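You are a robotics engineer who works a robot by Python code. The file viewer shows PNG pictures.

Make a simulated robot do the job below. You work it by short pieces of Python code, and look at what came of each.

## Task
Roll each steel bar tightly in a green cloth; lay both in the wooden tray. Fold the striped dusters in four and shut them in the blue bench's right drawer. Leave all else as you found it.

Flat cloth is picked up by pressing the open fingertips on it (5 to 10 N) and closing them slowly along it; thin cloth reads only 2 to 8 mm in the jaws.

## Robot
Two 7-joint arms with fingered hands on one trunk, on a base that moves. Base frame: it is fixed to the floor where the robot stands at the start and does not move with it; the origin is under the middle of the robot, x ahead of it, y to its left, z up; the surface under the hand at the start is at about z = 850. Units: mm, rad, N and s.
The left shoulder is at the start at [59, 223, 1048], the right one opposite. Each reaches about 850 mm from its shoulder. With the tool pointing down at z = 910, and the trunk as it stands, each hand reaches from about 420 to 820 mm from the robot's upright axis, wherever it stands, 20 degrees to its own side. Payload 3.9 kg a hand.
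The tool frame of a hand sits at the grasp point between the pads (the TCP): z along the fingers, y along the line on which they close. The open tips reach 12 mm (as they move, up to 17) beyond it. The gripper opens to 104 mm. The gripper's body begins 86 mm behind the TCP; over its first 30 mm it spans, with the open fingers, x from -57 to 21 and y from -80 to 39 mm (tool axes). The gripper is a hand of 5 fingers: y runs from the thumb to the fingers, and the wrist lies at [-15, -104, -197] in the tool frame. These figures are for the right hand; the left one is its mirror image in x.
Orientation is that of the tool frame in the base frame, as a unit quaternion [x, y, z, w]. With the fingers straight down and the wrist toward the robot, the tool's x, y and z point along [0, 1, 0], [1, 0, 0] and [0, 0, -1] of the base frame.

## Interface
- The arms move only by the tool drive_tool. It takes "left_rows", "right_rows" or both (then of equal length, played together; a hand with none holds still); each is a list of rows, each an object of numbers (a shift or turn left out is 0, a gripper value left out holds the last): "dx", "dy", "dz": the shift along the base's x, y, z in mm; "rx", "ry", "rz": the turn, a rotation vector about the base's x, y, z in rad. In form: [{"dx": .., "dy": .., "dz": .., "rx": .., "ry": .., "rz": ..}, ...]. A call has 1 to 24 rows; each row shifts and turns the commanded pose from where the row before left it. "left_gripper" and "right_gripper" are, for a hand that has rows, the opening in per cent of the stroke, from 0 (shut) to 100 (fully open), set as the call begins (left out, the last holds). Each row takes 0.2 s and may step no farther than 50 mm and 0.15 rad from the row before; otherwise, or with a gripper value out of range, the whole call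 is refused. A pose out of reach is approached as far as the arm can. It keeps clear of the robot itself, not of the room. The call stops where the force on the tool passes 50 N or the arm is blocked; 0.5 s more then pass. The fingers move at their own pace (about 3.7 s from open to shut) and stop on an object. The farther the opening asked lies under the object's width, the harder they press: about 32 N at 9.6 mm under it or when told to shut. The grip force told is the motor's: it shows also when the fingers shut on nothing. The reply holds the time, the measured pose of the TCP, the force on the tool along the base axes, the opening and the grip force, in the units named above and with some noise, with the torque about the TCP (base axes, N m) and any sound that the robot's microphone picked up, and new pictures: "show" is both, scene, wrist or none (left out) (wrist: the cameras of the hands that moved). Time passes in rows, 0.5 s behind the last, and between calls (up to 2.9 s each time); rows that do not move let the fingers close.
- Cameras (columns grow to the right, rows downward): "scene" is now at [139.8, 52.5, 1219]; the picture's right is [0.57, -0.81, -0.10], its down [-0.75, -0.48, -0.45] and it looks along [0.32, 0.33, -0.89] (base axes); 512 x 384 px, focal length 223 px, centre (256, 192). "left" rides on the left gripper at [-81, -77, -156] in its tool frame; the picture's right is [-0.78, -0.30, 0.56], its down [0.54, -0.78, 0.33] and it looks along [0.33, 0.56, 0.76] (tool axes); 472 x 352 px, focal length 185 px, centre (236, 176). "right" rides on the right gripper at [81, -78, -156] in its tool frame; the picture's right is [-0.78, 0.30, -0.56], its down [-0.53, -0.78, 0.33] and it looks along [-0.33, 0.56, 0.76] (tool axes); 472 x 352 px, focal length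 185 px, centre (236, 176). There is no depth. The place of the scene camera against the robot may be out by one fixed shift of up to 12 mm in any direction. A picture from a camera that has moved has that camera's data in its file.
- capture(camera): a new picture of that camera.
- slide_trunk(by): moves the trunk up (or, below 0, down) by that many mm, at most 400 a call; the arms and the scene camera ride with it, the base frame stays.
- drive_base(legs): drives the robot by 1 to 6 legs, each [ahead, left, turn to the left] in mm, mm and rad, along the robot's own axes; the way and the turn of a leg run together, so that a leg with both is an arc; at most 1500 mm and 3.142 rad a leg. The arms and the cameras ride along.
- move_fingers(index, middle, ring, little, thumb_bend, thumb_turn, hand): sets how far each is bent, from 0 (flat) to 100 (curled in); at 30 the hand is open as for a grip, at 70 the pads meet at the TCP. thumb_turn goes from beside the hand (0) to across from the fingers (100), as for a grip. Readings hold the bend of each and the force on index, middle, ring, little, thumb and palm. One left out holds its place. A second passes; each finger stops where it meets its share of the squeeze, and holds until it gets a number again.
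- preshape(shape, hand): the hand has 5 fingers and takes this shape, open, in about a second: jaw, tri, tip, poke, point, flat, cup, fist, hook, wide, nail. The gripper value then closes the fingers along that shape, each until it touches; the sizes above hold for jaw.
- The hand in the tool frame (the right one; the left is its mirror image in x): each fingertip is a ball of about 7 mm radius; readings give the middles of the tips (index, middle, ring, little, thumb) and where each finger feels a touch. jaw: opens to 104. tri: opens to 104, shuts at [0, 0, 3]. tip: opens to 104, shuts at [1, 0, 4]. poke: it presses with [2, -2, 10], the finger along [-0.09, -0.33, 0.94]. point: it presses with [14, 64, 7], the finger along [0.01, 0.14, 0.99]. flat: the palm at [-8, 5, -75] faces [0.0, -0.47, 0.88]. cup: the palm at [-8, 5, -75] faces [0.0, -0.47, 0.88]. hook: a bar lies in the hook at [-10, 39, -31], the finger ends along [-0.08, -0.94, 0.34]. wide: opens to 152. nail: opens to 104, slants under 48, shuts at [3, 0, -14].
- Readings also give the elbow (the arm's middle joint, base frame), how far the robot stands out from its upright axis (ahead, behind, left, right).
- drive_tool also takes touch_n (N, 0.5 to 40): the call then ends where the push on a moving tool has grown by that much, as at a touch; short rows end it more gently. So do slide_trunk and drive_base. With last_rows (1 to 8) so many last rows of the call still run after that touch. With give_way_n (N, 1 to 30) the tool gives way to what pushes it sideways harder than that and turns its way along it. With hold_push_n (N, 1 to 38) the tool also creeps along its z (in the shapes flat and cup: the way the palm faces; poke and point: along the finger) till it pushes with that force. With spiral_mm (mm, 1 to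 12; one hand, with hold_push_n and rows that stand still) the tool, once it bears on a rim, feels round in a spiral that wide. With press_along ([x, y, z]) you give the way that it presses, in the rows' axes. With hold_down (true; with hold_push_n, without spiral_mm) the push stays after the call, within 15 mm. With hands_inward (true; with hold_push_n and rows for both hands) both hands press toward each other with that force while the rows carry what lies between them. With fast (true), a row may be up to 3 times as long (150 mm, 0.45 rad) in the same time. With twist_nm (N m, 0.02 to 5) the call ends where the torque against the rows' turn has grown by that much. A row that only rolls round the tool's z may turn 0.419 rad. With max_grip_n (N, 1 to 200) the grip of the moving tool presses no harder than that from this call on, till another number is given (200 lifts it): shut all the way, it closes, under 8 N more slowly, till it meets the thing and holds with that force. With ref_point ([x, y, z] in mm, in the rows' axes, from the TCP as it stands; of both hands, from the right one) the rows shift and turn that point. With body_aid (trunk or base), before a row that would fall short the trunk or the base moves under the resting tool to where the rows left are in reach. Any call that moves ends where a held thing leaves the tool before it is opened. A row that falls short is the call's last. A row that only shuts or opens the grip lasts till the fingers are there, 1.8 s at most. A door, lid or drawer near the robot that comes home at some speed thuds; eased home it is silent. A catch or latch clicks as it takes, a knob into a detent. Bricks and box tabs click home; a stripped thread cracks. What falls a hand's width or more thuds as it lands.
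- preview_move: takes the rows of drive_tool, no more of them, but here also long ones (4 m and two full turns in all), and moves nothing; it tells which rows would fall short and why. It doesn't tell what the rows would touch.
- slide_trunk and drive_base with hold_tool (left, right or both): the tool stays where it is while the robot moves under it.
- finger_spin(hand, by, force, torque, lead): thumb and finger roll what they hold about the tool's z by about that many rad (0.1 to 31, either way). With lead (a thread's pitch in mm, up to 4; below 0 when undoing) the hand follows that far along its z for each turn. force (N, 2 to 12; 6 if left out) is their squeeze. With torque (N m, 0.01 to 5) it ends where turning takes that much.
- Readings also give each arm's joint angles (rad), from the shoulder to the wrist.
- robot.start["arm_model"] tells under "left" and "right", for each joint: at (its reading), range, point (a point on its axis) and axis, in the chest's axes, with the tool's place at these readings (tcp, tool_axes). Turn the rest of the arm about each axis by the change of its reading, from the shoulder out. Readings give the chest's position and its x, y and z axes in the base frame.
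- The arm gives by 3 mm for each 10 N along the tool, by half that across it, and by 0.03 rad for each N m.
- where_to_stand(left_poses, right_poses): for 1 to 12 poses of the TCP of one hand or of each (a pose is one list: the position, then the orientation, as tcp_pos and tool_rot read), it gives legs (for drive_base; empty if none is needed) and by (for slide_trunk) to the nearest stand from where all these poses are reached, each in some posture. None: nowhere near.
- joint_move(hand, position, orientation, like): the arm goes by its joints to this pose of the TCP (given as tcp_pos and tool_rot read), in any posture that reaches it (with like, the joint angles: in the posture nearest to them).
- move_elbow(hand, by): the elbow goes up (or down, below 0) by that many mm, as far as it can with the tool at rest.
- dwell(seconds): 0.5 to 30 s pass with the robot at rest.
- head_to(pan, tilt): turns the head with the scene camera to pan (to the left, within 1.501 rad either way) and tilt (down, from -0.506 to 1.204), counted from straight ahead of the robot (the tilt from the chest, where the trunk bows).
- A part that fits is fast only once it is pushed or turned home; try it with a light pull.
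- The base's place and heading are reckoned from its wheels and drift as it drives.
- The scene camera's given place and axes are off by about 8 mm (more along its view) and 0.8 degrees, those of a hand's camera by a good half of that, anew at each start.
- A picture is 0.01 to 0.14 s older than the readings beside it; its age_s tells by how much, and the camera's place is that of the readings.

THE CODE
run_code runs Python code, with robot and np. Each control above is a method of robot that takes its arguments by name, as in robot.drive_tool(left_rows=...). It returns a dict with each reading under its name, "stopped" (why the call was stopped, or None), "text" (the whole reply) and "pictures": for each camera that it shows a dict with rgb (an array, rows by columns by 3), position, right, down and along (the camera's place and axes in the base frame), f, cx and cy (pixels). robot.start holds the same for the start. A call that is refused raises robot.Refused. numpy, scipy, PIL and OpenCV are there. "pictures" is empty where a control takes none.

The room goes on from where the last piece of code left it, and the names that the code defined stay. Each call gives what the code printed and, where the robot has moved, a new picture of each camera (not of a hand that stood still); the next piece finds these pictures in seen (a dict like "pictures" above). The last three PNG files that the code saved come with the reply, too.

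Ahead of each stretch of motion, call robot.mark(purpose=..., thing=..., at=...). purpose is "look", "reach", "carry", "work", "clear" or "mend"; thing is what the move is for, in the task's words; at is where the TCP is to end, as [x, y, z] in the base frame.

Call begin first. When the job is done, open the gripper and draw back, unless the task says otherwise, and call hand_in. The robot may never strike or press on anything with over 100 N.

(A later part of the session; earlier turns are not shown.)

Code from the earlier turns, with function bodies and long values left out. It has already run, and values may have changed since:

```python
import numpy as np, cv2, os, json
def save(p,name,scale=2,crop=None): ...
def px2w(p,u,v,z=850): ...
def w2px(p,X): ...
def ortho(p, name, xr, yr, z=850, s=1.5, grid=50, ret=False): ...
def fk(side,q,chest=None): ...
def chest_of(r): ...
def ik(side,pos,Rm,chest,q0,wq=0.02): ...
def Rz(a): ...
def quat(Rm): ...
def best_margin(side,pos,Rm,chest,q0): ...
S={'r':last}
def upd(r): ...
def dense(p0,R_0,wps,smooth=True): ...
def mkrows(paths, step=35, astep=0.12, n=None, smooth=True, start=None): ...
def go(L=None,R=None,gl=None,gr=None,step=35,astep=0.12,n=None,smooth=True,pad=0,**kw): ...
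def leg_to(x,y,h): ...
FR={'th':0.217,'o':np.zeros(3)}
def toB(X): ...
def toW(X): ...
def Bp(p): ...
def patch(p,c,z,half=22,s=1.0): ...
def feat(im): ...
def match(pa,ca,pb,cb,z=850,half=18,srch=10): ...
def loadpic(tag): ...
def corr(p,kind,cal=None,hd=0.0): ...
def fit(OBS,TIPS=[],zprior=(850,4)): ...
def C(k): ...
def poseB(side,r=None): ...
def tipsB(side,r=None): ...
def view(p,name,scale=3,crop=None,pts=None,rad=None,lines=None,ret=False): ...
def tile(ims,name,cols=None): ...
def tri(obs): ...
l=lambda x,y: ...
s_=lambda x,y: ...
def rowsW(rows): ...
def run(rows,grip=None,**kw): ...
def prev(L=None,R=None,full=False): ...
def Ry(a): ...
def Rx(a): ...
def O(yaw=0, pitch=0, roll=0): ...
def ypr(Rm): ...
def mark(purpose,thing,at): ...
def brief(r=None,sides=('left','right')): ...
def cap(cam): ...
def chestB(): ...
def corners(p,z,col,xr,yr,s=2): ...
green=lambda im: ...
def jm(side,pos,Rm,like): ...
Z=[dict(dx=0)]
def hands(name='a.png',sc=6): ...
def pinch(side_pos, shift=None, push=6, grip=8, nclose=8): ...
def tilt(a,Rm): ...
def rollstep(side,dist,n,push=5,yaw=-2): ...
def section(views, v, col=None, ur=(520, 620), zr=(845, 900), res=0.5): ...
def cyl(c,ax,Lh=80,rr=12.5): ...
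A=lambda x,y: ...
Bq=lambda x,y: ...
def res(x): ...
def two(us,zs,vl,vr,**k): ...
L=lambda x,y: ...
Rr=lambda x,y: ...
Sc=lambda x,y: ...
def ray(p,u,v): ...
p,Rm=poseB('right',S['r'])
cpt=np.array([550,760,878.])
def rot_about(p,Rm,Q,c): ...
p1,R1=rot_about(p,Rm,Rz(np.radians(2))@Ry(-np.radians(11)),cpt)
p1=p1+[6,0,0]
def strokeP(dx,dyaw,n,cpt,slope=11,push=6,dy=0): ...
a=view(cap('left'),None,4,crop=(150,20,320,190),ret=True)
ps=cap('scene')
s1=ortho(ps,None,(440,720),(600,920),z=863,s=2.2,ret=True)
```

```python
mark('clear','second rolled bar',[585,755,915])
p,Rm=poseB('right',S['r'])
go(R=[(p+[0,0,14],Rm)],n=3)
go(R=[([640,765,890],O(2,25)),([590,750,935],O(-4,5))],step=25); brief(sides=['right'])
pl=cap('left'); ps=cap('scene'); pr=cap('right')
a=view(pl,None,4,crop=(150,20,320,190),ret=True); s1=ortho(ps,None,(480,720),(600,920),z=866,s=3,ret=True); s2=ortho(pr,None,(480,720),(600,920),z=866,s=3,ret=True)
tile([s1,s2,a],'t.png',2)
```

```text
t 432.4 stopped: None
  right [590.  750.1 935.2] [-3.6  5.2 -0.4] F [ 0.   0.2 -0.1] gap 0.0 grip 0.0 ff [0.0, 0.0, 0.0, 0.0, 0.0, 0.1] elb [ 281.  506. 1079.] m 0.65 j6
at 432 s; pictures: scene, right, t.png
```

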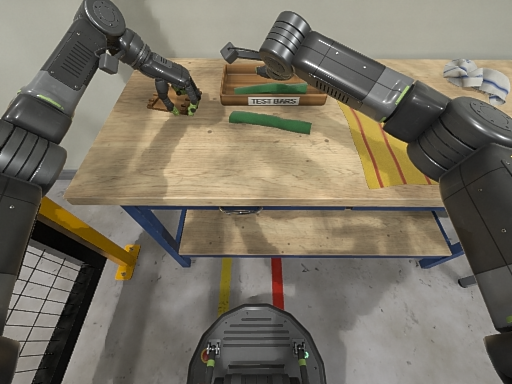

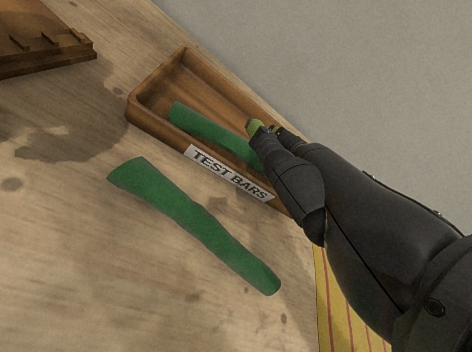

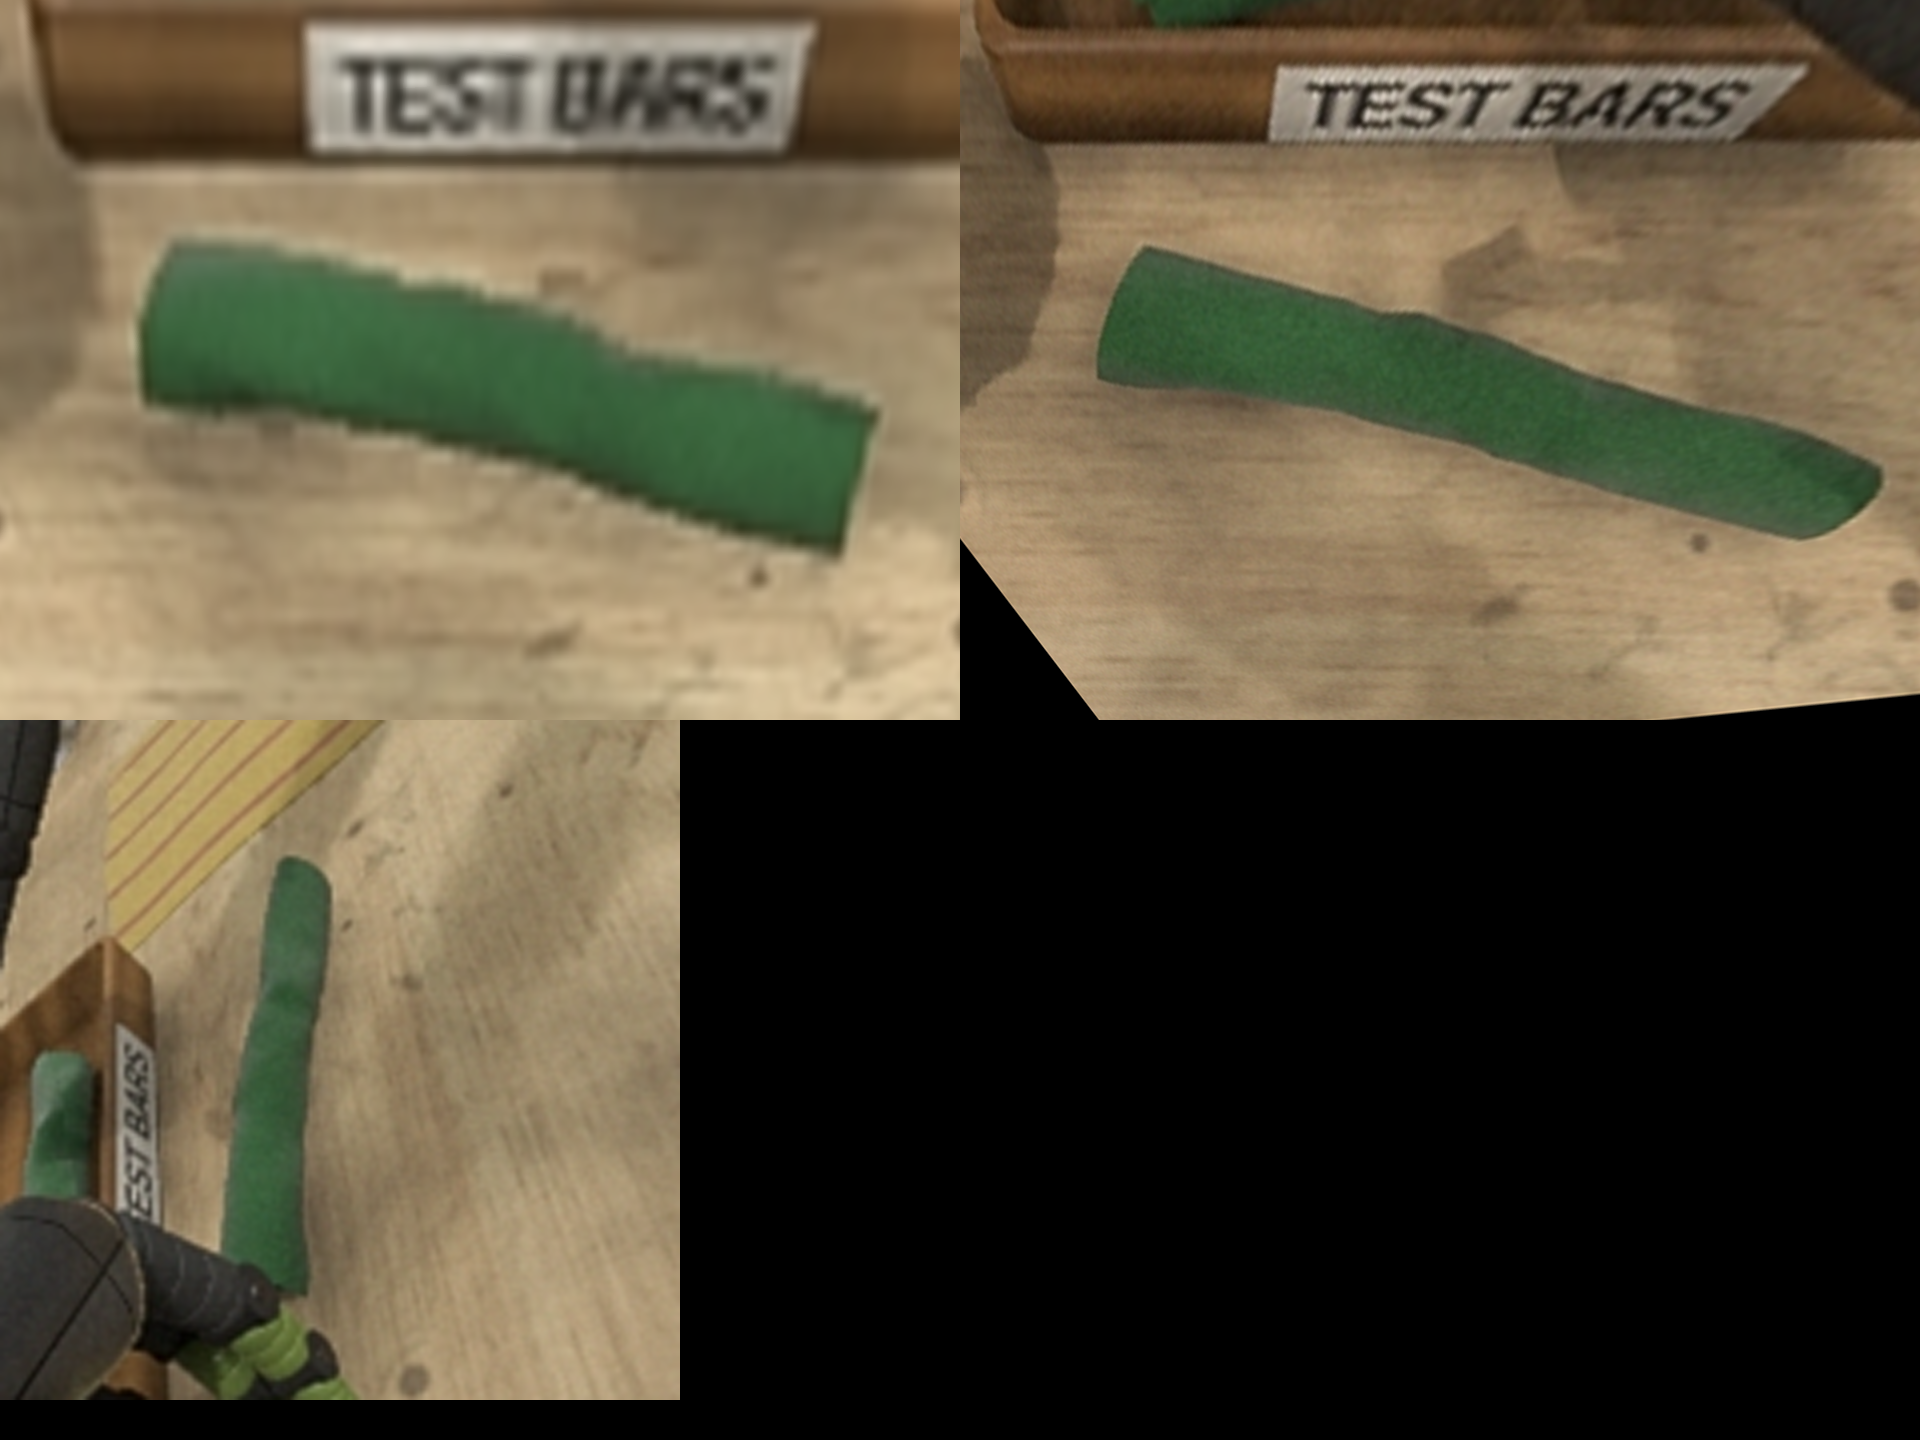

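```python
def gmask(p,sc=4):
    im=cv2.resize(p['rgb'],None,fx=sc,fy=sc,interpolation=cv2.INTER_CUBIC).astype(float)
    return (im[...,1]>im[...,0]*1.05)&(im[...,1]>im[...,2]*0.98)
def widths(p,c,yaw,ss):
    m=gmask(p); ax=Rz(np.radians(yaw))@[0,1,0]; out=[]
    for s in ss:
        X=np.array(c)+s*ax; d=X-p['position']; n=np.cross(ax,d); n/=np.linalg.norm(n); n*=np.sign(n[0]+n[2])
        t=np.arange(-40,40,.25); uv=(w2px(p,X+t[:,None]*n)*4).astype(int)
        ok=(uv[:,0]>=0)&(uv[:,0]<m.shape[1])&(uv[:,1]>=0)&(uv[:,1]<m.shape[0])
        g=np.zeros(len(t),bool); g[ok]=m[uv[ok,1],uv[ok,0]]
        i=len(t)//2
        if not g[i]: out.append(None); continue
        a=i
        while a>0 and g[a-1]: a-=1
        b=i
        while b<len(t)-1 and g[b+1]: b+=1
        out.append((round(t[b]-t[a]),round((t[b]+t[a])/2)))
    return out
ss=range(-110,111,20)
for n,p in (('scene',ps),('right',pr),('left',pl)): print(n,widths(p,[590,755,866],-13,ss))
for n,p in (('right',pr),('left',pl)): print('roll1',n,widths(p,[745,738,873],0,ss))
```

```text
scene [(32, -2), (34, -1), (32, -1), (29, -1), (29, 1), (30, 3), (31, 2), (30, 2), (32, 2), (32, 1), (34, -1), (32, -4)]
right [(31, -5), (30, -4), (30, -4), (30, -3), (30, -2), (32, 1), (33, 1), (31, 1), (32, 1), (34, 1), (37, 1), (39, -2)]
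left [(32, -2), (32, -2), (30, -2), (28, -1), (30, 1), (30, 2), (32, 2), (31, 2), (32, 2), (33, 2), (34, 0), (20, -10)]
roll1 right [None, None, None, (18, -6), (26, -1), (32, 1), (30, 1), (30, -2), (30, -4), (31, -7), (33, -11), (33, -12)]
roll1 left [(30, 2), (35, 0), (32, 0), (31, 0), (32, 1), (32, 2), None, None, None, None, None, None]
at 432 s; pictures: none, as the robot has not moved
```

```python
r=S['r']; print(r['stands out'], toB([*r['robot x, y, heading'][:2],0]))
for z in (0,150,250,300,400): print(z,px2w(ps,265,304,z).round(),px2w(ps,265,257,z).round(),px2w(ps,186,267,z).round())
print(robot.start['text'][:1500] if 'text' in robot.start else '')
def W7(p,Rm): return [float(x) for x in toW(p)]+[float(x) for x in quat(Rz(FR['th'])@Rm)]
print(robot.where_to_stand(right_poses=[W7([810,735,874],O(8,0)),W7([592,750,862],O(-6,0))])['text'])
```

```text
[780.0, 400.0, 420.0, 360.0] [-79.10028728 790.77584343   0.        ]
0 [202. 744.   0.] [451. 738.   0.] [ 394. 1192.    0.]
150 [185. 750. 150.] [405. 744. 150.] [ 355. 1147.  150.]
250 [173. 754. 250.] [374. 749. 250.] [ 328. 1116.  250.]
300 [167. 756. 300.] [359. 751. 300.] [ 315. 1101.  300.]
400 [156. 760. 400.] [328. 755. 400.] [ 289. 1071.  400.]
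t: 0.0
left_tcp_pos: [406.1, 448.0, 946.8]
left_tool_rot: [0.706, 0.708, -0.001, 0.0]
left_wrist_force: [0.0, 0.0, 0.0]
left_torque: [0.0, 0.0, 0.0]
left_finger_gap: 103.7
left_grip_force: 0.0
left_shape: jaw
left_bend: [30.0, 30.0, 30.0, 30.0, 30.0, 97.0]
left_finger forces: [0.0, 0.1, 0.0, 0.0, 0.0, 0.0]
left_fingertips: [[-5.6, 58.6, 3.0], [11.7, 58.9, 4.2], [28.1, 60.2, 0.1], [43.0, 56.9, -18.8], [0.1, -59.1, 2.2]]
left_joint angles: [0.112, 1.286, 0.637, 2.086, 1.339, -1.602, 0.335]
left_elbow: [70.0, 541.0, 967.0]
right_tcp_pos: [493.0, 86.6, 921.2]
right_tool_rot: [0.708, 0.706, -0.002, -0.001]
right_wrist_force: [0.0, 0.0, 0.0]
right_torque: [0.0, 0.0, 0.0]
right_finger_gap: 103.7
right_grip_force: 0.0
right_shape: jaw
right_bend: [30.0, 30.0, 30.0, 30.0, 30.0, 97.0]
right_finger forces: [0.0, 0.1, 0.0, 0.0, 0.0, 0.0]
right_fingertips: [[6.7, 58.3, 2.9], [-11.2, 59.1, 4.0], [-28.9, 59.2, 0.4], [-42.7, 56.7, -19.1], [-0.5, -58.7, 1.3]]
right_joint angles: [1.635, 0.038, -1.236, 1.702, -2.318, 1.878, -1.731]
right_elbow: [386.0, -217.0, 1020.0]
trunk travel left (down, up): [-173.0, 218.0]
robot x, y, heading: [0.3, -2.2, -0.002]
stands out: [570.0, 420.0, 610.0, 280.0]
chest position: [20.6, 2.6, 1054.6]
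chest axes: [[0.9853, -0.0004, -0.1709], [0.0, 1.0, -0.0024], [0.1709, 0.0024, 0.9853]]
head pan, tilt: [0.62, 0.956]
legs: [[150.0, 75.0, 0.0], [0.0, 0.0, 0.262]]
by: -100.0
at 432 s; pictures: scene
```

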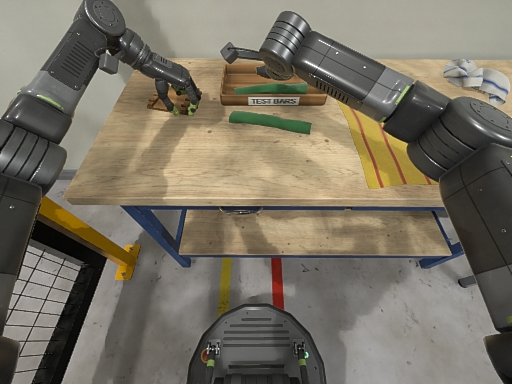

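```python
mark('reach','second rolled bar',[591,752,862.5])
upd(robot.preshape(shape='jaw',hand='right'))
w=toW([80,792,0]); lg=leg_to(w[0],w[1],0.225); print(lg)
upd(robot.drive_base(legs=[lg],hold_tool='right')); brief(); print(toB([*S['r']['robot x, y, heading'][:2],0]))
go(R=[([591,751,900],O(-6,0))],gr=52,step=12,pad=3); brief(sides=['right'])
pl=cap('left'); ps=cap('scene'); pr=cap('right')
ortho(ps,'o1.png',(500,700),(600,920),z=866,s=3,grid=20); ortho(pr,'o2.png',(500,700),(600,920),z=866,s=3,grid=20)
```

```text
[159.1049516531274, -0.1282238148282801, -0.0010000000000000009]
t 437.4 stopped: None
  left [717.1 987.2 924.2] [-79.7  -0.   -0.1] F [ 0.4 -0.6 -0.2] gap 23.5 grip 0.1 ff [0.0, 0.0, 0.0, 0.0, 0.0, 0.0] elb [ 417. 1137. 1064.] m 0.48 j6
  right [588.7 751.5 935.2] [-3.6  5.2 -0.4] F [0.3 0.3 0. ] gap 96.6 grip 0.1 ff [0.1, 0.0, 0.0, 0.1, 0.0, 0.1] elb [ 421.  450. 1065.] m 0.29 j6
[ 79.5648543  789.58721112   0.        ]
t 439.9 stopped: None
  right [590.7 750.6 899.9] [-6.1  0.1  0.2] F [-0.1  0.2  0.2] gap 54.1 grip 0.1 ff [0.1, 0.0, 0.0, 0.1, 0.0, 0.1] elb [ 418.  454. 1047.] m 0.32 j6
at 440 s; pictures: scene, right, left, o1.png, o2.png
```

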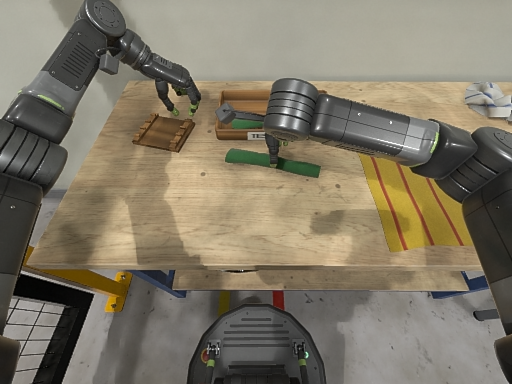

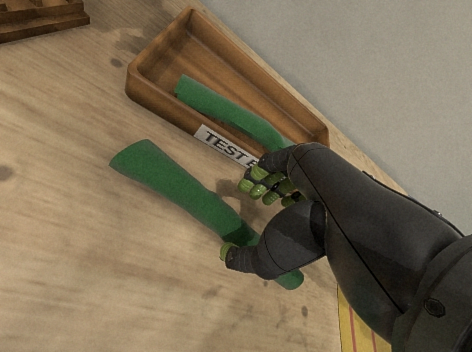

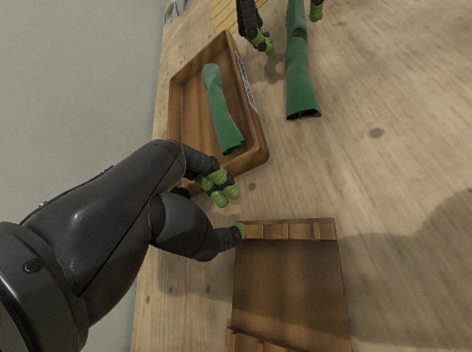

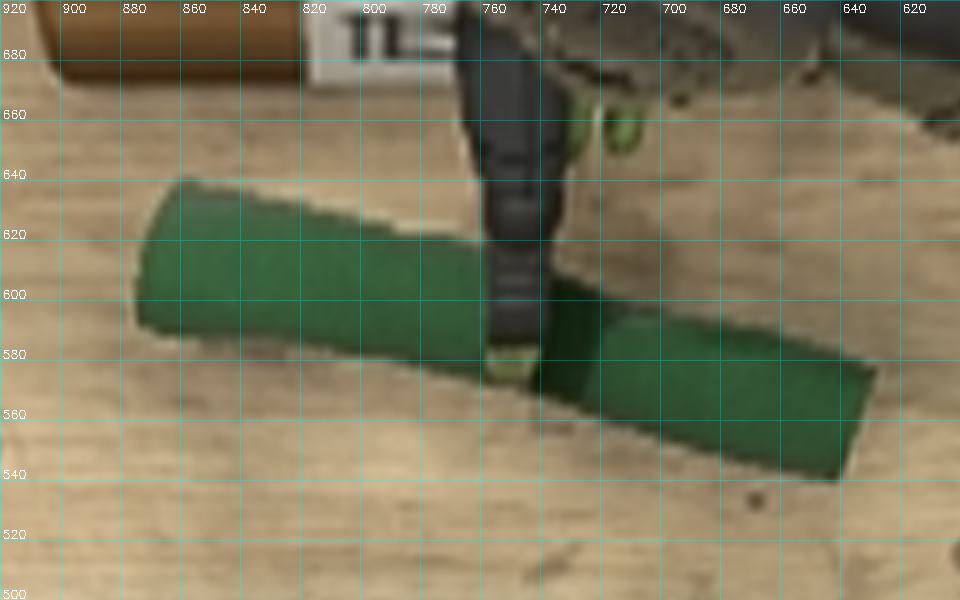

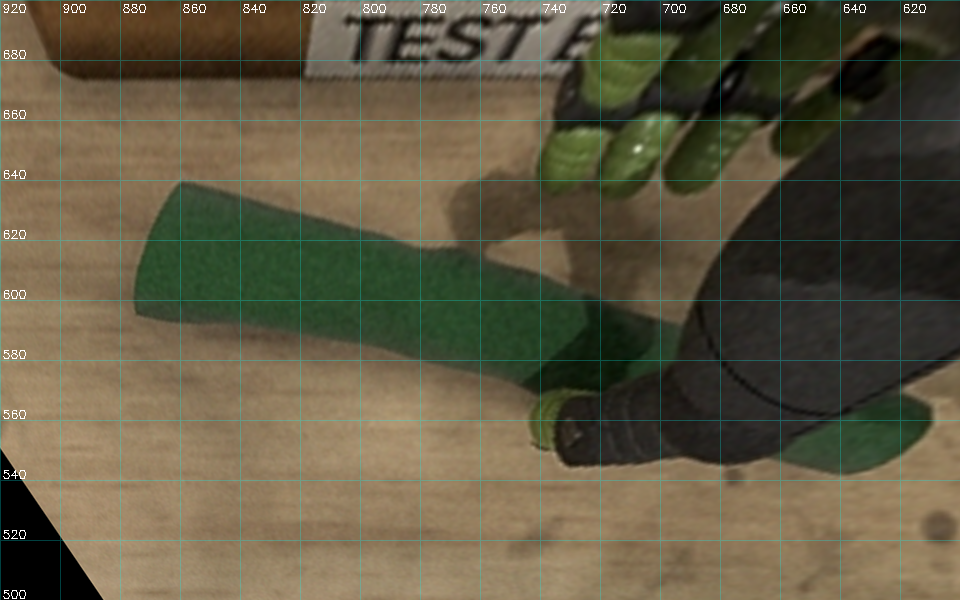

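```python
go(R=[([595,755,862.5],O(-7,0))],step=12,pad=2); brief(sides=['right'])
r0=dict(S['r'])
run({'right':Z*8},{'right':0},max_grip_n=14); brief(sides=['right']); print(S['r']['right_fingertips'])
mark('carry','second rolled bar',[812,735,876])
run({'right':[dict(dz=3)]*2+[dict(dz=6)]*3+Z*2}); brief(sides=['right']); print(S['r']['right_fingertips'])
F=(np.array(S['r']['right_wrist_force'])-r0['right_wrist_force'])@Rz(FR['th']); T=(np.array(S['r']['right_torque'])-r0['right_torque'])@Rz(FR['th'])
print('F',F,'T',T, 'dv',T[0]/F[2]*1000,'du',-T[1]/F[2]*1000)
p1=cap('scene'); p2=cap('right'); p3=cap('left')
a=view(p1,None,6,crop=(200,110,360,200),ret=True); b=view(p2,None,2,ret=True); c=view(p3,None,4,crop=(180,0,380,170),ret=True)
tile([a,b,c],'t.png',2)
```

```text
t 441.4 stopped: None
  right [595.6 754.8 861.9] [-6.5  0.   0.2] F [0.1 0.1 0.2] gap 54.1 grip 0.0 ff [0.1, 0.0, 0.1, 0.0, 0.0, 0.1] elb [ 416.  458. 1026.] m 0.37 j6
t 445.2 stopped: None
  right [595.4 754.7 862. ] [-6.9 -0.  -0.2] F [-1.   0.   0.6] gap 15.0 grip 13.9 ff [0.1, 3.8, 0.3, 0.1, 0.9, 0.0] elb [ 417.  459. 1030.] m 0.38 j6
[[5.5, 15.3, 4.4], [-11.1, 11.1, 5.0], [-28.1, 7.6, 1.5], [-42.4, 8.2, -12.4], [2.5, -24.1, 5.0]]
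t 447.0 stopped: None
  right [595.7 755.4 885.5] [-6.9 -0.1 -0.1] F [ 0.3 -0.6 -5.6] gap 14.3 grip 13.8 ff [0.1, 0.3, 0.3, 0.0, 0.5, 0.0] elb [ 420.  460. 1041.] m 0.33 j6
[[6.9, 15.0, 3.5], [-12.2, 12.3, 4.6], [-28.1, 7.6, 1.5], [-42.4, 8.2, -12.4], [2.5, -22.2, 3.9]]
F [ 0.16378375 -0.65051893 -5.8       ] T [ 0.06189931 -0.0443675   0.01      ] dv -10.672295449142363 du -7.649568808087393
at 448 s; pictures: scene, right, t.png
```

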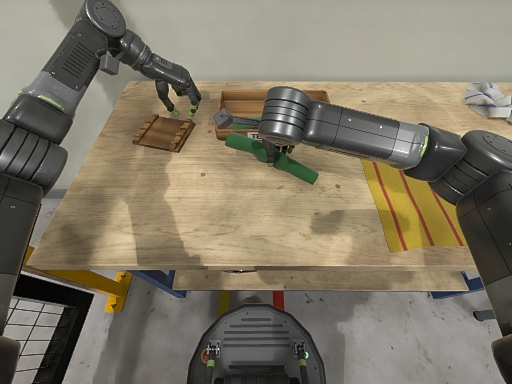

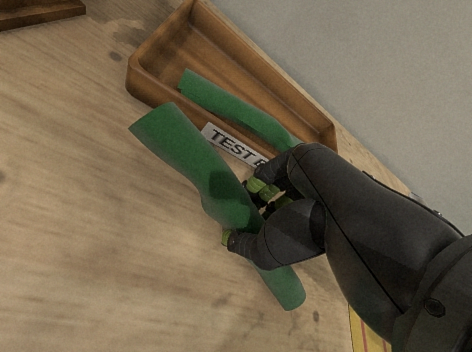

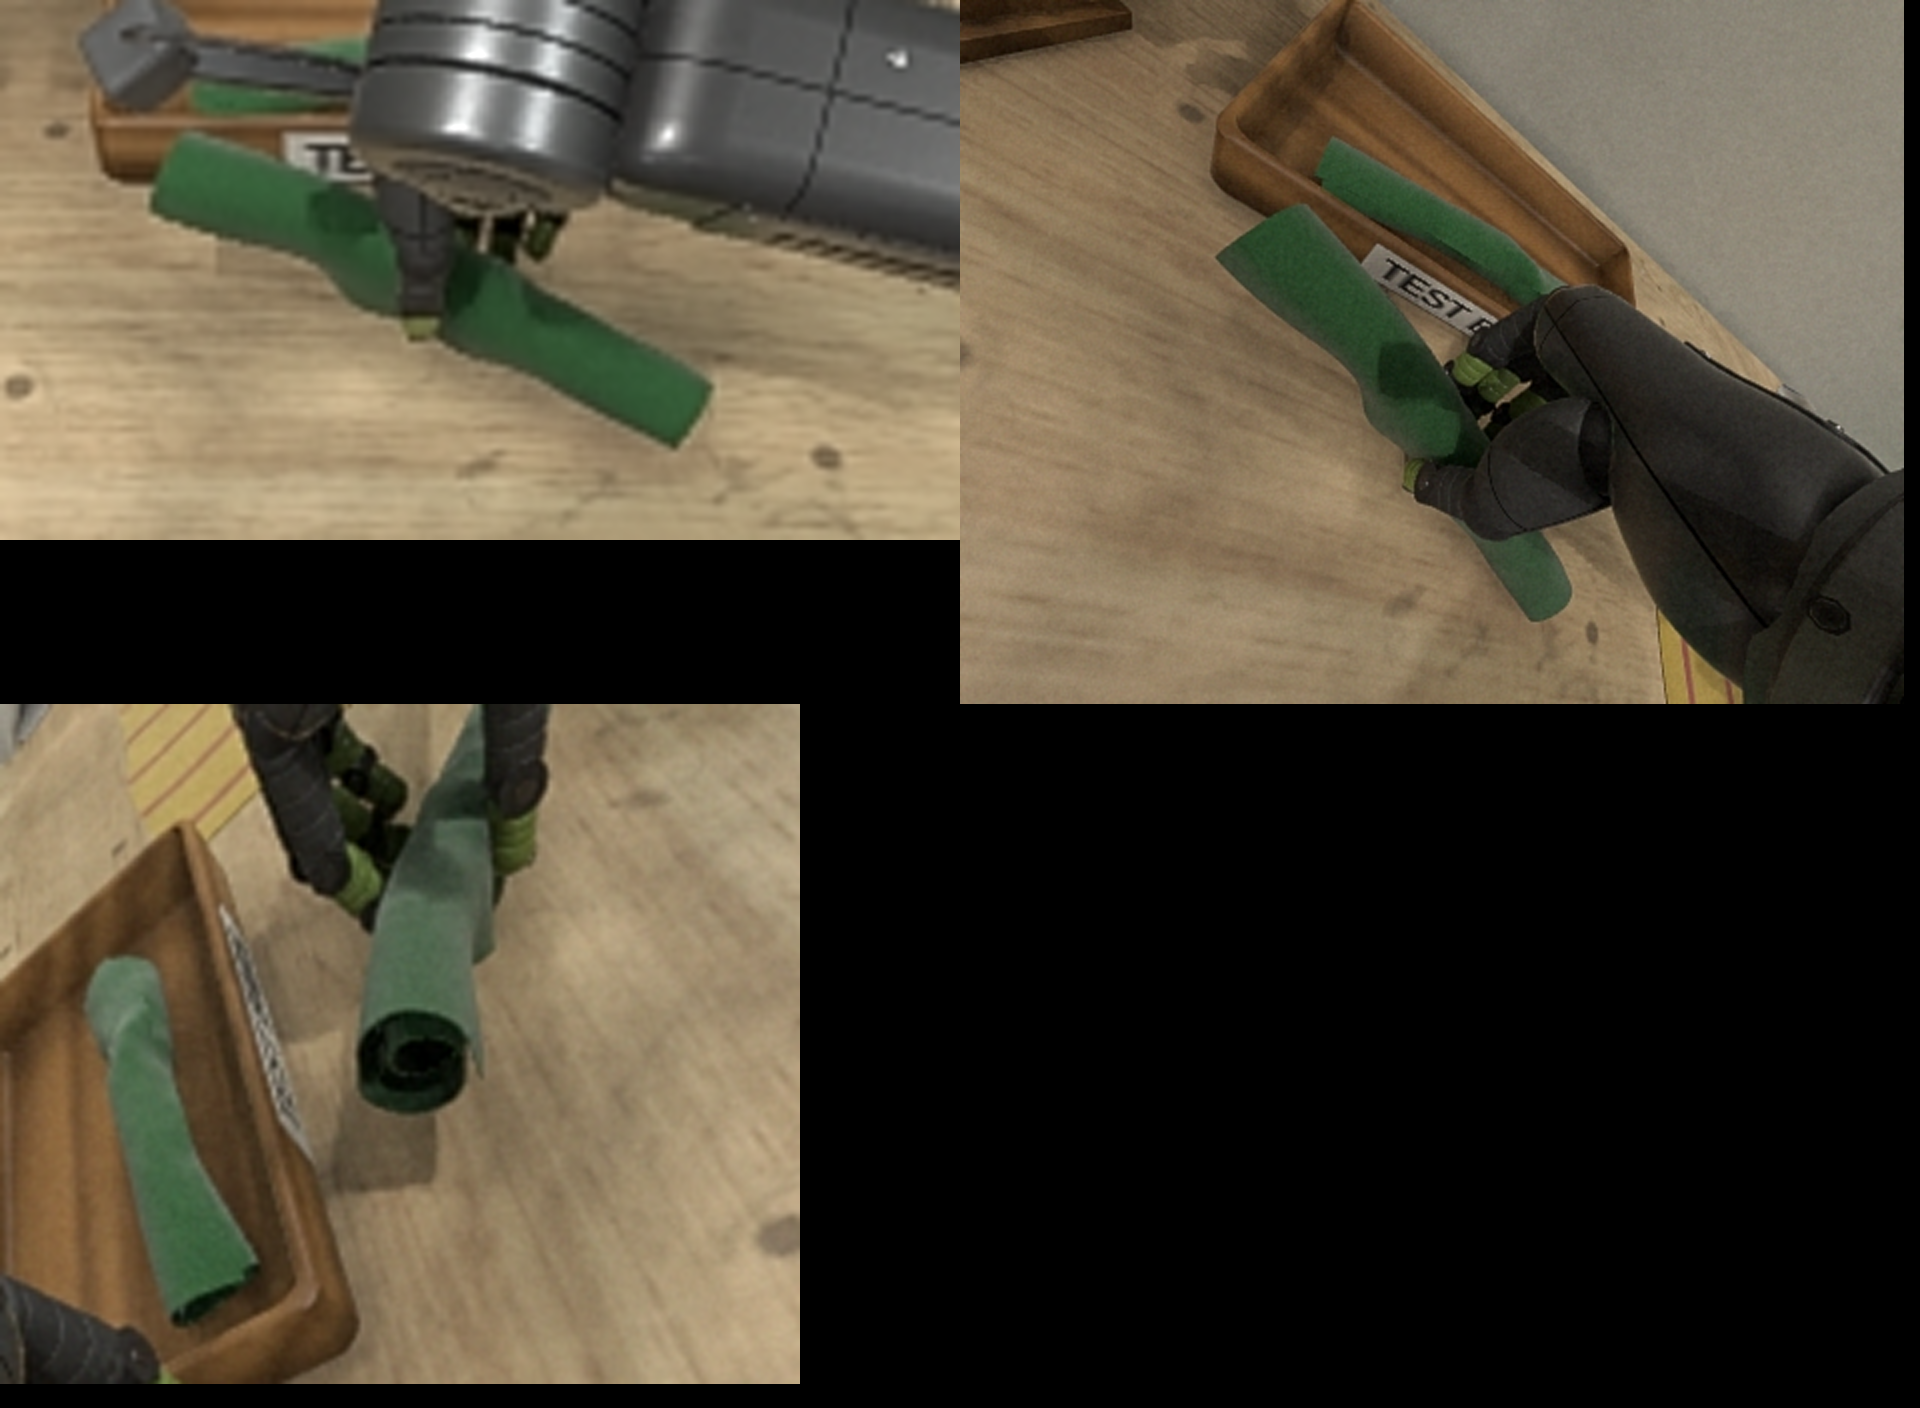

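```python
mark('mend','second rolled bar',[592,739,862.5])
go(R=[([595.5,755,864],O(-4,0))],step=7,pad=1); brief(sides=['right'])
run({'right':Z*6},{'right':52}); brief(sides=['right'])
ps=cap('scene'); pr=cap('right')
ortho(ps,'o1.png',(500,700),(600,920),z=866,s=3,grid=20); ortho(pr,'o2.png',(500,700),(600,920),z=866,s=3,grid=20)
```

```text
t 450.2 stopped: None
  right [595.5 754.7 864.6] [-3.8 -0.3 -0.4] F [-0.1  0.2 -5. ] gap 14.3 grip 13.9 ff [0.1, 0.2, 0.5, 0.0, 0.4, 0.0] elb [ 416.  455. 1031.] m 0.40 j6
t 452.6 stopped: None
  right [595.5 754.8 864.4] [-3.8 -0.3 -0.3] F [ 0.3  0.2 -0.1] gap 53.4 grip 0.1 ff [0.0, 0.1, 0.0, 0.0, 0.1, 0.1] elb [ 415.  455. 1030.] m 0.40 j6
at 453 s; pictures: scene, right, o1.png, o2.png
```

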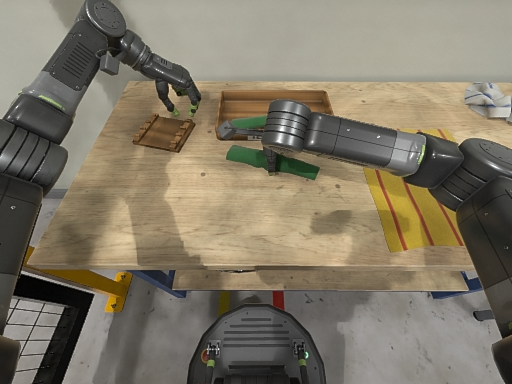

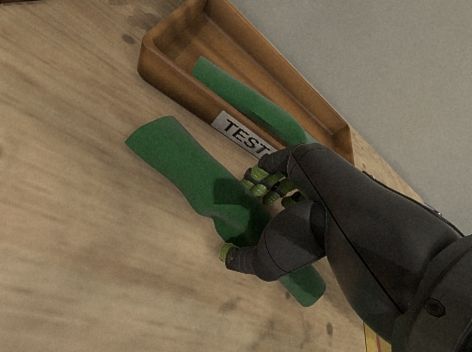

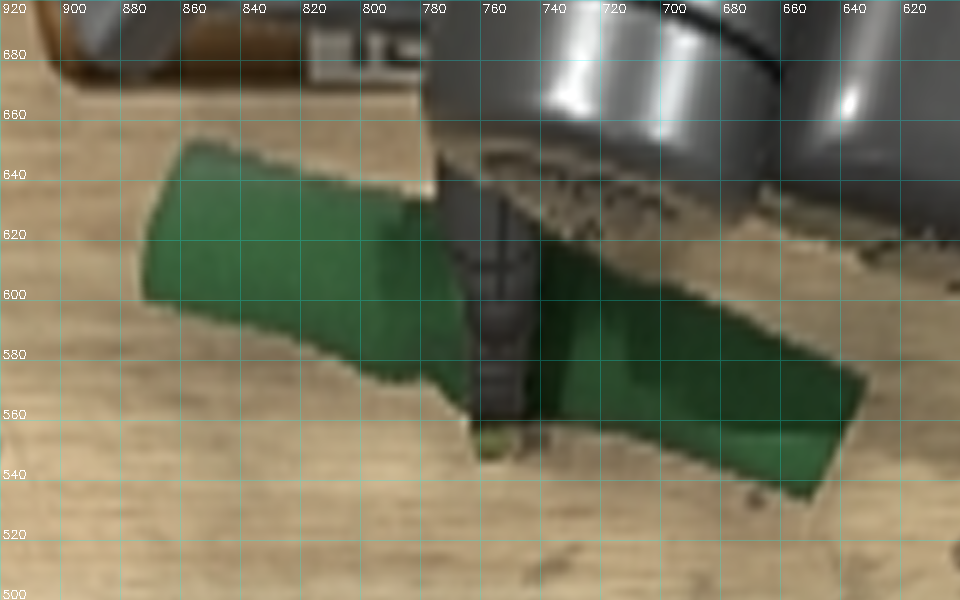

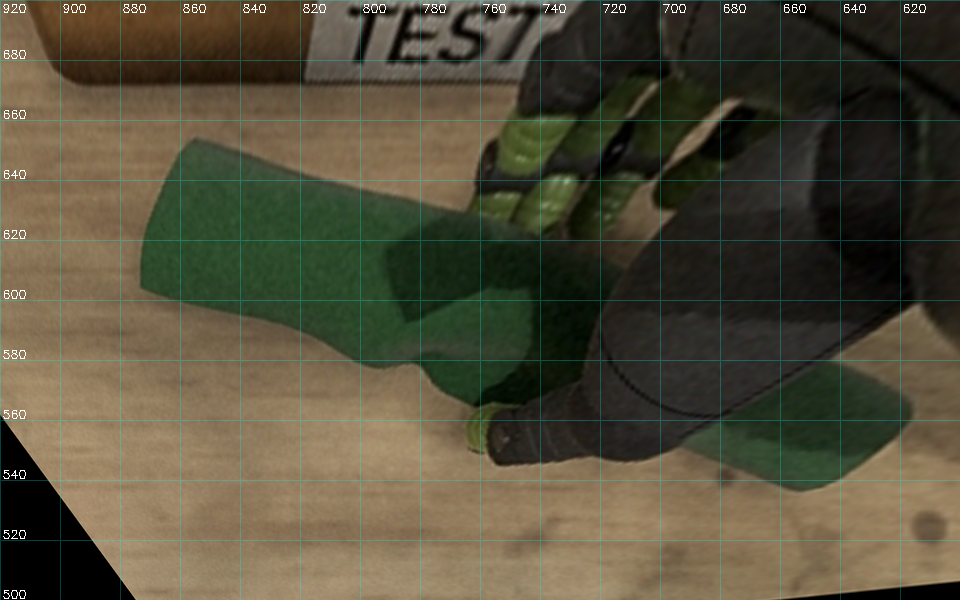

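```python
pl=cap('left')
tile([view(pl,None,7,crop=(240,0,360,140),ret=True),view(pr,None,5,crop=(115,105,335,315),ret=True)],'t.png')
ss=range(-110,111,20)
for n,p in (('scene',ps),('right',pr),('left',pl)): print(n,widths(p,[594,755,866],-18,ss))
```

```text
scene [(35, -2), (36, 0), (36, 1), (38, 1), (41, 0), None, (29, -9), (45, -1), (43, -1), (40, -1), (42, -2), (40, -4)]
right [(36, -2), (19, -9), None, None, (23, -5), (51, -3), (57, 5), (48, -2), (44, -1), (42, -1), (44, -2), (45, -3)]
left [(37, -3), (36, -1), (36, 0), (37, -1), (43, 0), (48, -2), (65, 7), (54, 6), (45, 0), (42, 0), (45, 0), (48, 0)]
at 453 s; pictures: none, as the robot has not moved
```

```python
view(pl,'a1.png',7,crop=(240,0,360,140)); view(pr,'a2.png',4,crop=(115,105,335,315))
```

```text
at 453 s; pictures: a1.png, a2.png
```

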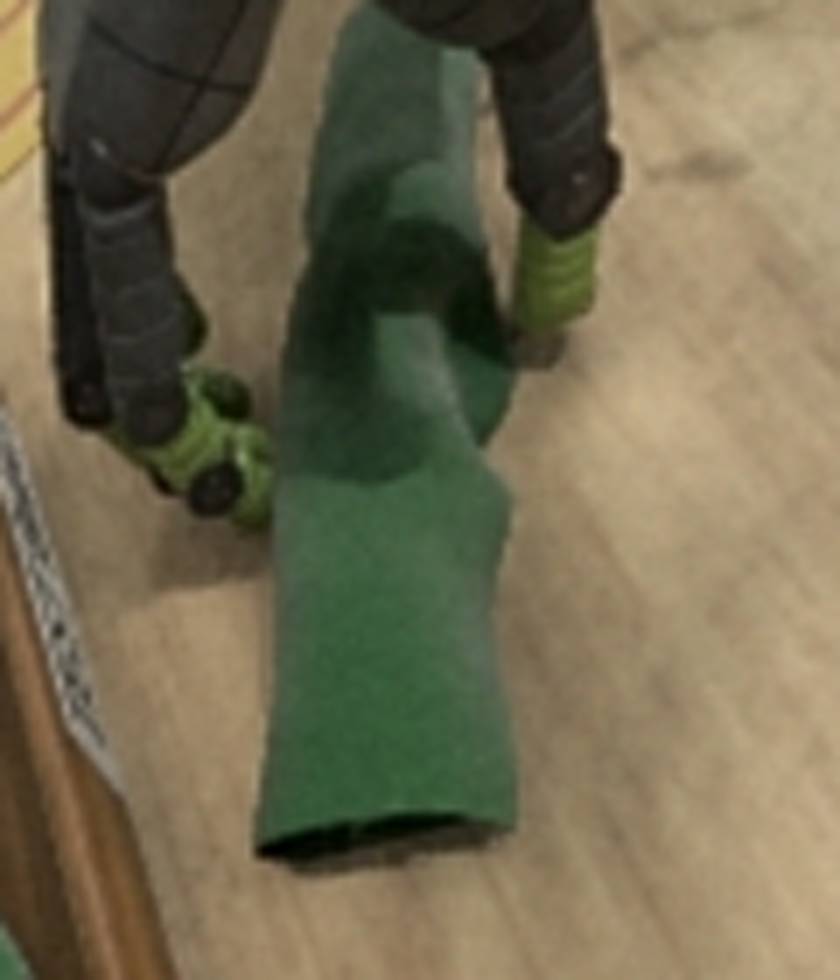

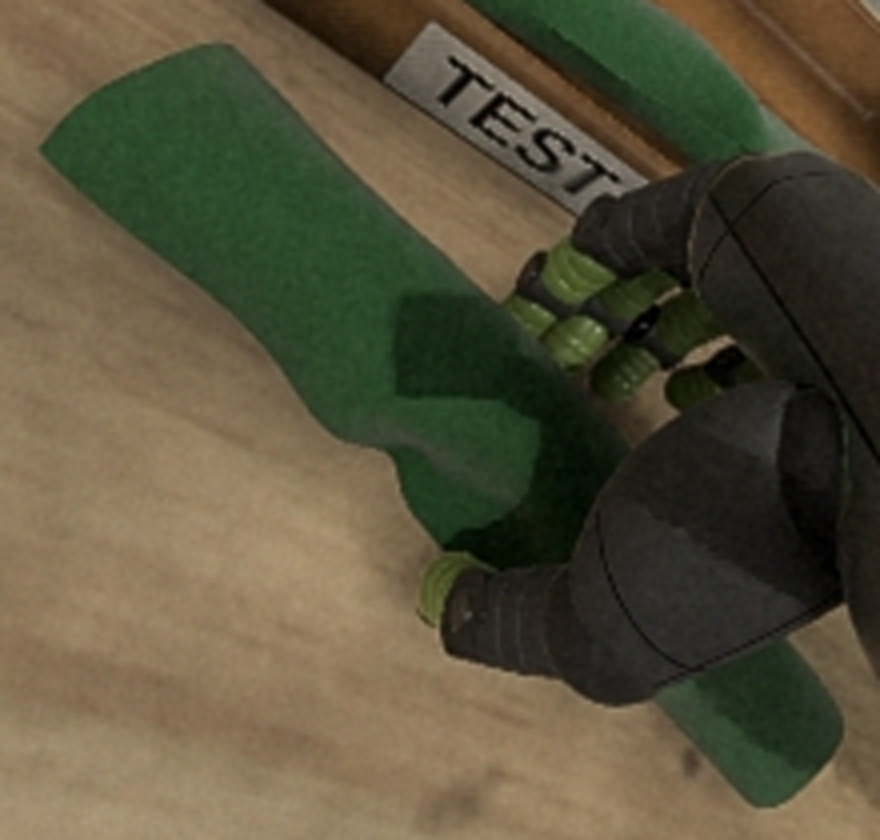

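```python
mark('mend','second rolled bar',[532,752,863])
go(R=[([590,739,862.5],O(-10,0))],step=8,pad=1); brief(sides=['right'])
r0=dict(S['r'])
run({'right':Z*8},{'right':0},max_grip_n=14); brief(sides=['right']); print(S['r']['right_fingertips'])
go(R=[([588,740,869],O(-10,0)),([560,748,880],O(-4,0))],step=7,pad=2); brief(sides=['right'])
F=(np.array(S['r']['right_wrist_force'])-r0['right_wrist_force'])@Rz(FR['th']); T=(np.array(S['r']['right_torque'])-r0['right_torque'])@Rz(FR['th'])
print('F',F,'T',T, 'dv',T[0]/F[2]*1000,'du',-T[1]/F[2]*1000)
p1=cap('scene'); p2=cap('right'); p3=cap('left')
a=view(p1,None,6,crop=(200,120,360,210),ret=True); b=view(p2,None,2,ret=True); c=view(p3,None,4,crop=(220,0,420,170),ret=True)
go(R=[([545,752,868],O(-2,0)),([534,754,862],O(-2,0))],step=5,pad=2); brief(sides=['right'])
tile([a,b,c],'t.png',2)
```

```text
t 453.6 stopped: None
  right [590.4 738.5 862.2] [-9.9  0.5  0.2] F [-0.1  0.   0.1] gap 53.4 grip 0.0 ff [0.0, 0.1, 0.0, 0.0, 0.0, 0.0] elb [ 411.  448. 1025.] m 0.33 j6
t 457.2 stopped: None
  right [590.5 738.4 862.4] [-9.9  0.5  0.2] F [-2.1 -0.2 -0.1] gap 11.9 grip 14.1 ff [0.7, 3.4, 0.2, 0.0, 1.9, 0.1] elb [ 411.  448. 1026.] m 0.33 j6
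[[6.5, 13.8, 4.6], [-11.2, 12.8, 4.8], [-28.2, 9.6, 0.2], [-42.1, 7.2, -12.6], [0.6, -23.4, 3.5]]
t 459.2 stopped: None
  right [559.9 748.2 879.9] [-4.2 -0.1 -0.2] F [ 1.1 -0.3 -5.7] gap 10.2 grip 13.7 ff [1.0, 0.6, 0.1, 0.1, 0.6, 0.0] elb [ 412.  444. 1034.] m 0.30 j6
F [ 1.1503272  -0.35601592 -5.8       ] T [-0.00761247  0.01191849  0.01      ] dv 1.312494469984035 du 2.054911549611093
t 462.5 stopped: None
  right [533.9 754.6 862.8] [-2.1 -0.1  0.3] F [ 0.3  0.5 -3.8] gap 9.9 grip 13.7 ff [0.6, 1.6, 0.0, 0.0, 0.4, 0.0] elb [ 408.  443. 1021.] m 0.30 j6
at 463 s; pictures: scene, right, t.png
```

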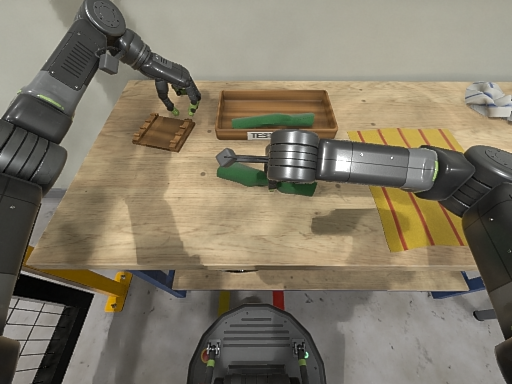

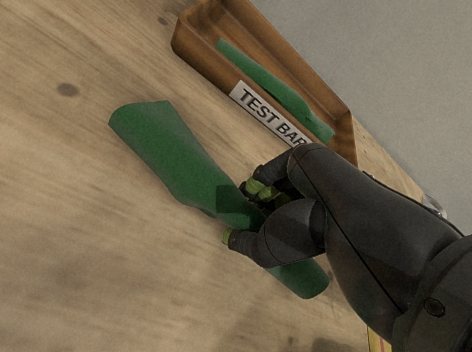

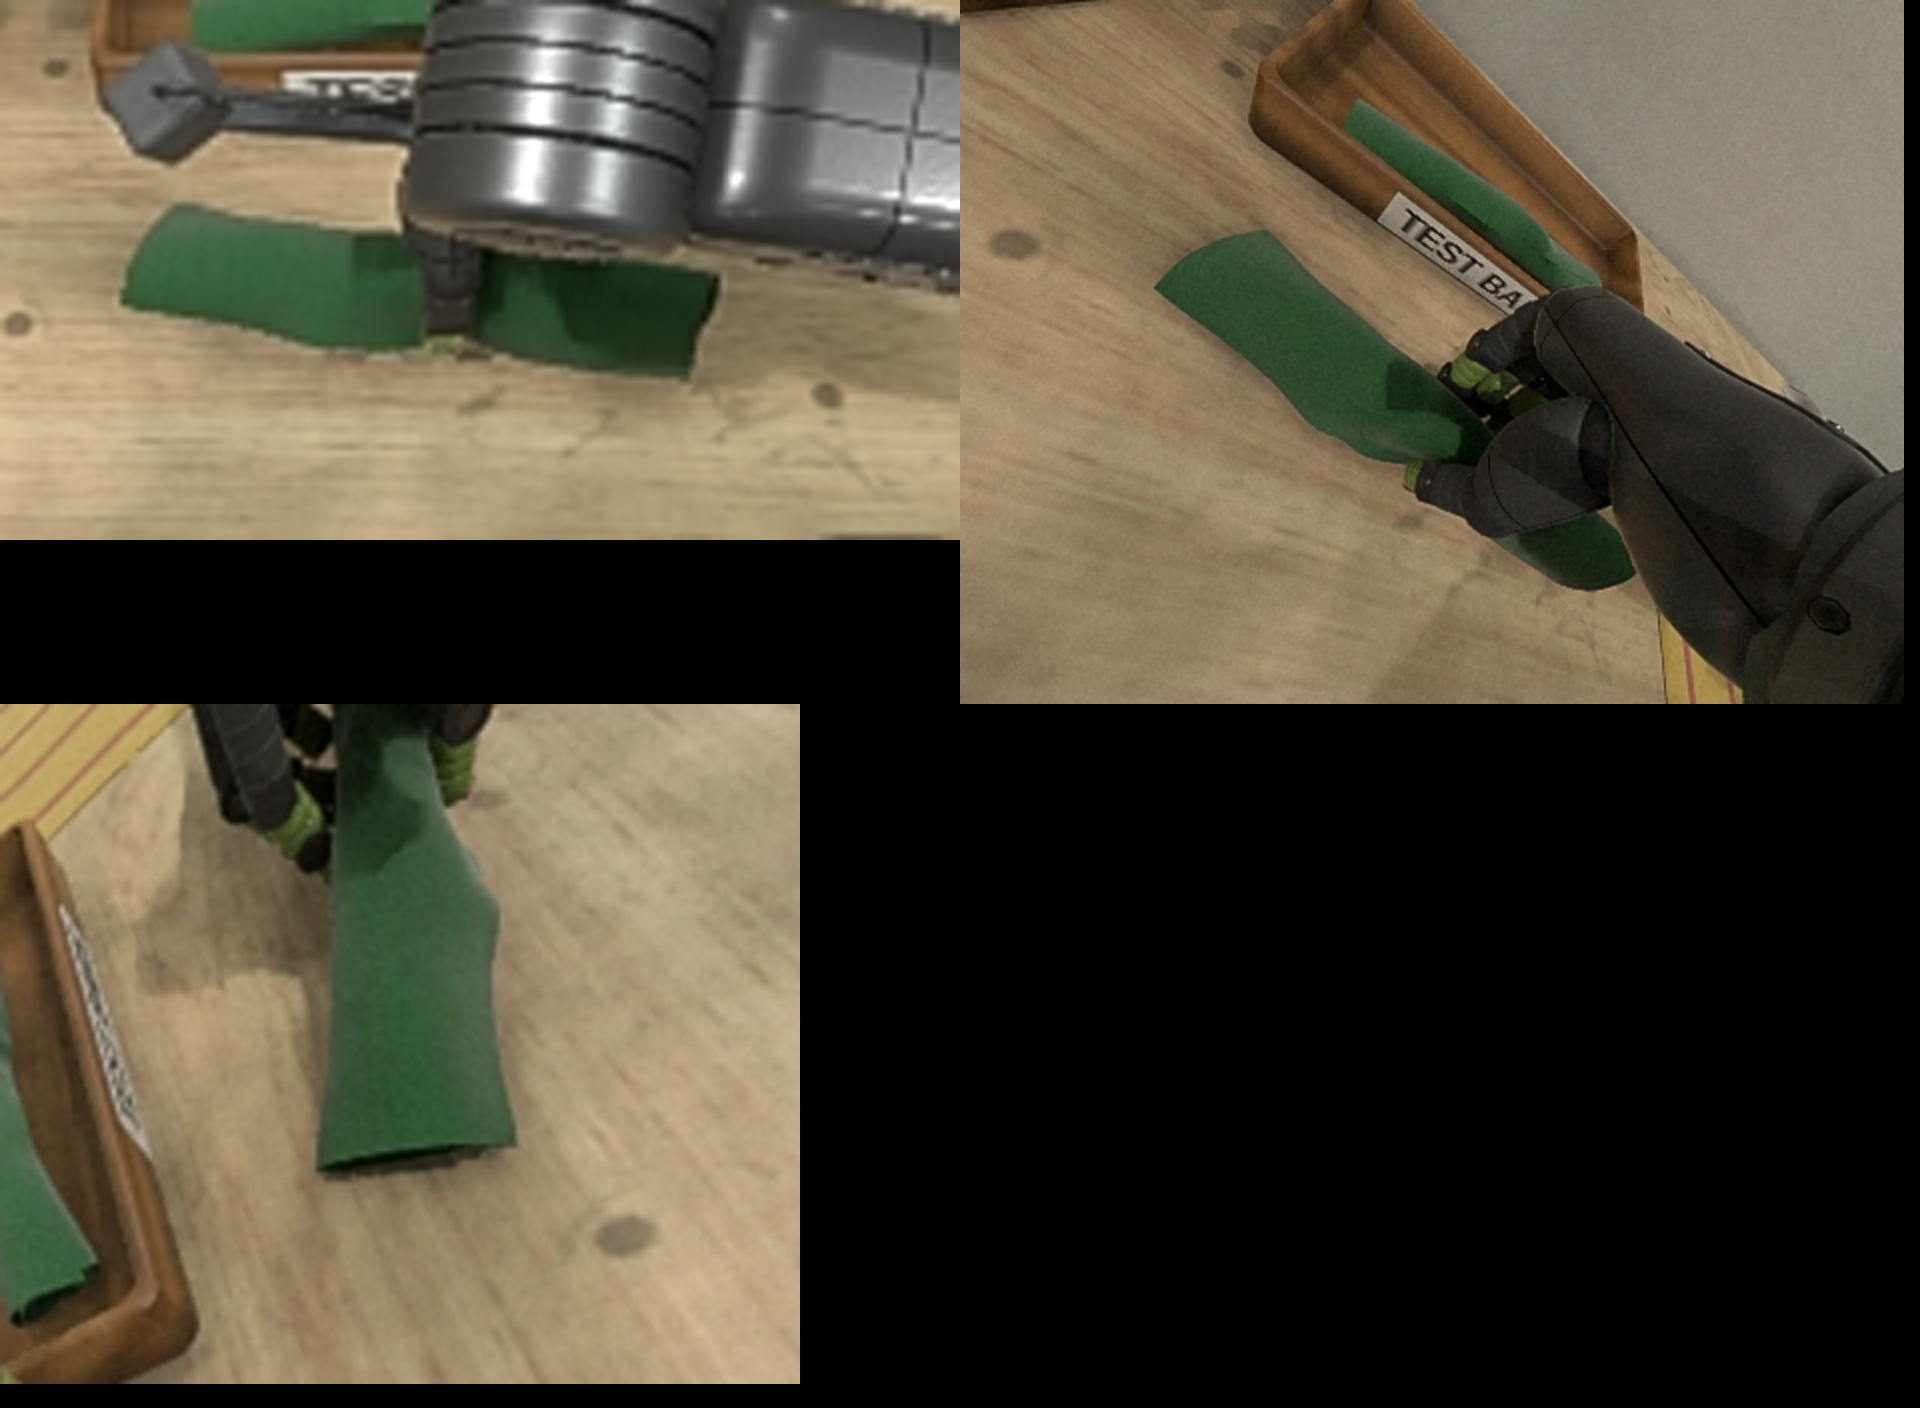

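```python
run({'right':Z*6},{'right':56})
go(R=[([534,756,900],O(-3,3)),([500,765,915],O(-8,16))],step=22); brief(sides=['right'])
upd(robot.preshape(shape='flat',hand='right'))
ps=cap('scene'); pr=cap('right'); pl=cap('left')
ortho(ps,'o1.png',(460,660),(600,920),z=866,s=3,grid=20); ortho(pr,'o2.png',(460,660),(600,920),z=866,s=3,grid=20); view(pl,'a1.png',5,crop=(240,0,400,160))
Rf=Rz(np.radians(-8))@Rx(np.radians(1.5))@O(0,30)
prev(R=[([462,775,845],Rf),([462,775,816],Rf),([650,750,816],Rf)])
```

```text
t 466.0 stopped: None
  right [500.2 765.6 914.2] [-8.1 16.2  0.1] F [0.2 0.1 0.2] gap 58.1 grip 0.0 ff [0.0, 0.0, 0.0, 0.0, 0.0, 0.0] elb [ 430.  482. 1055.] m -0.00 j6
PREV: every row is in reach
at 467 s; pictures: scene, right, o1.png, o2.png, a1.png
```

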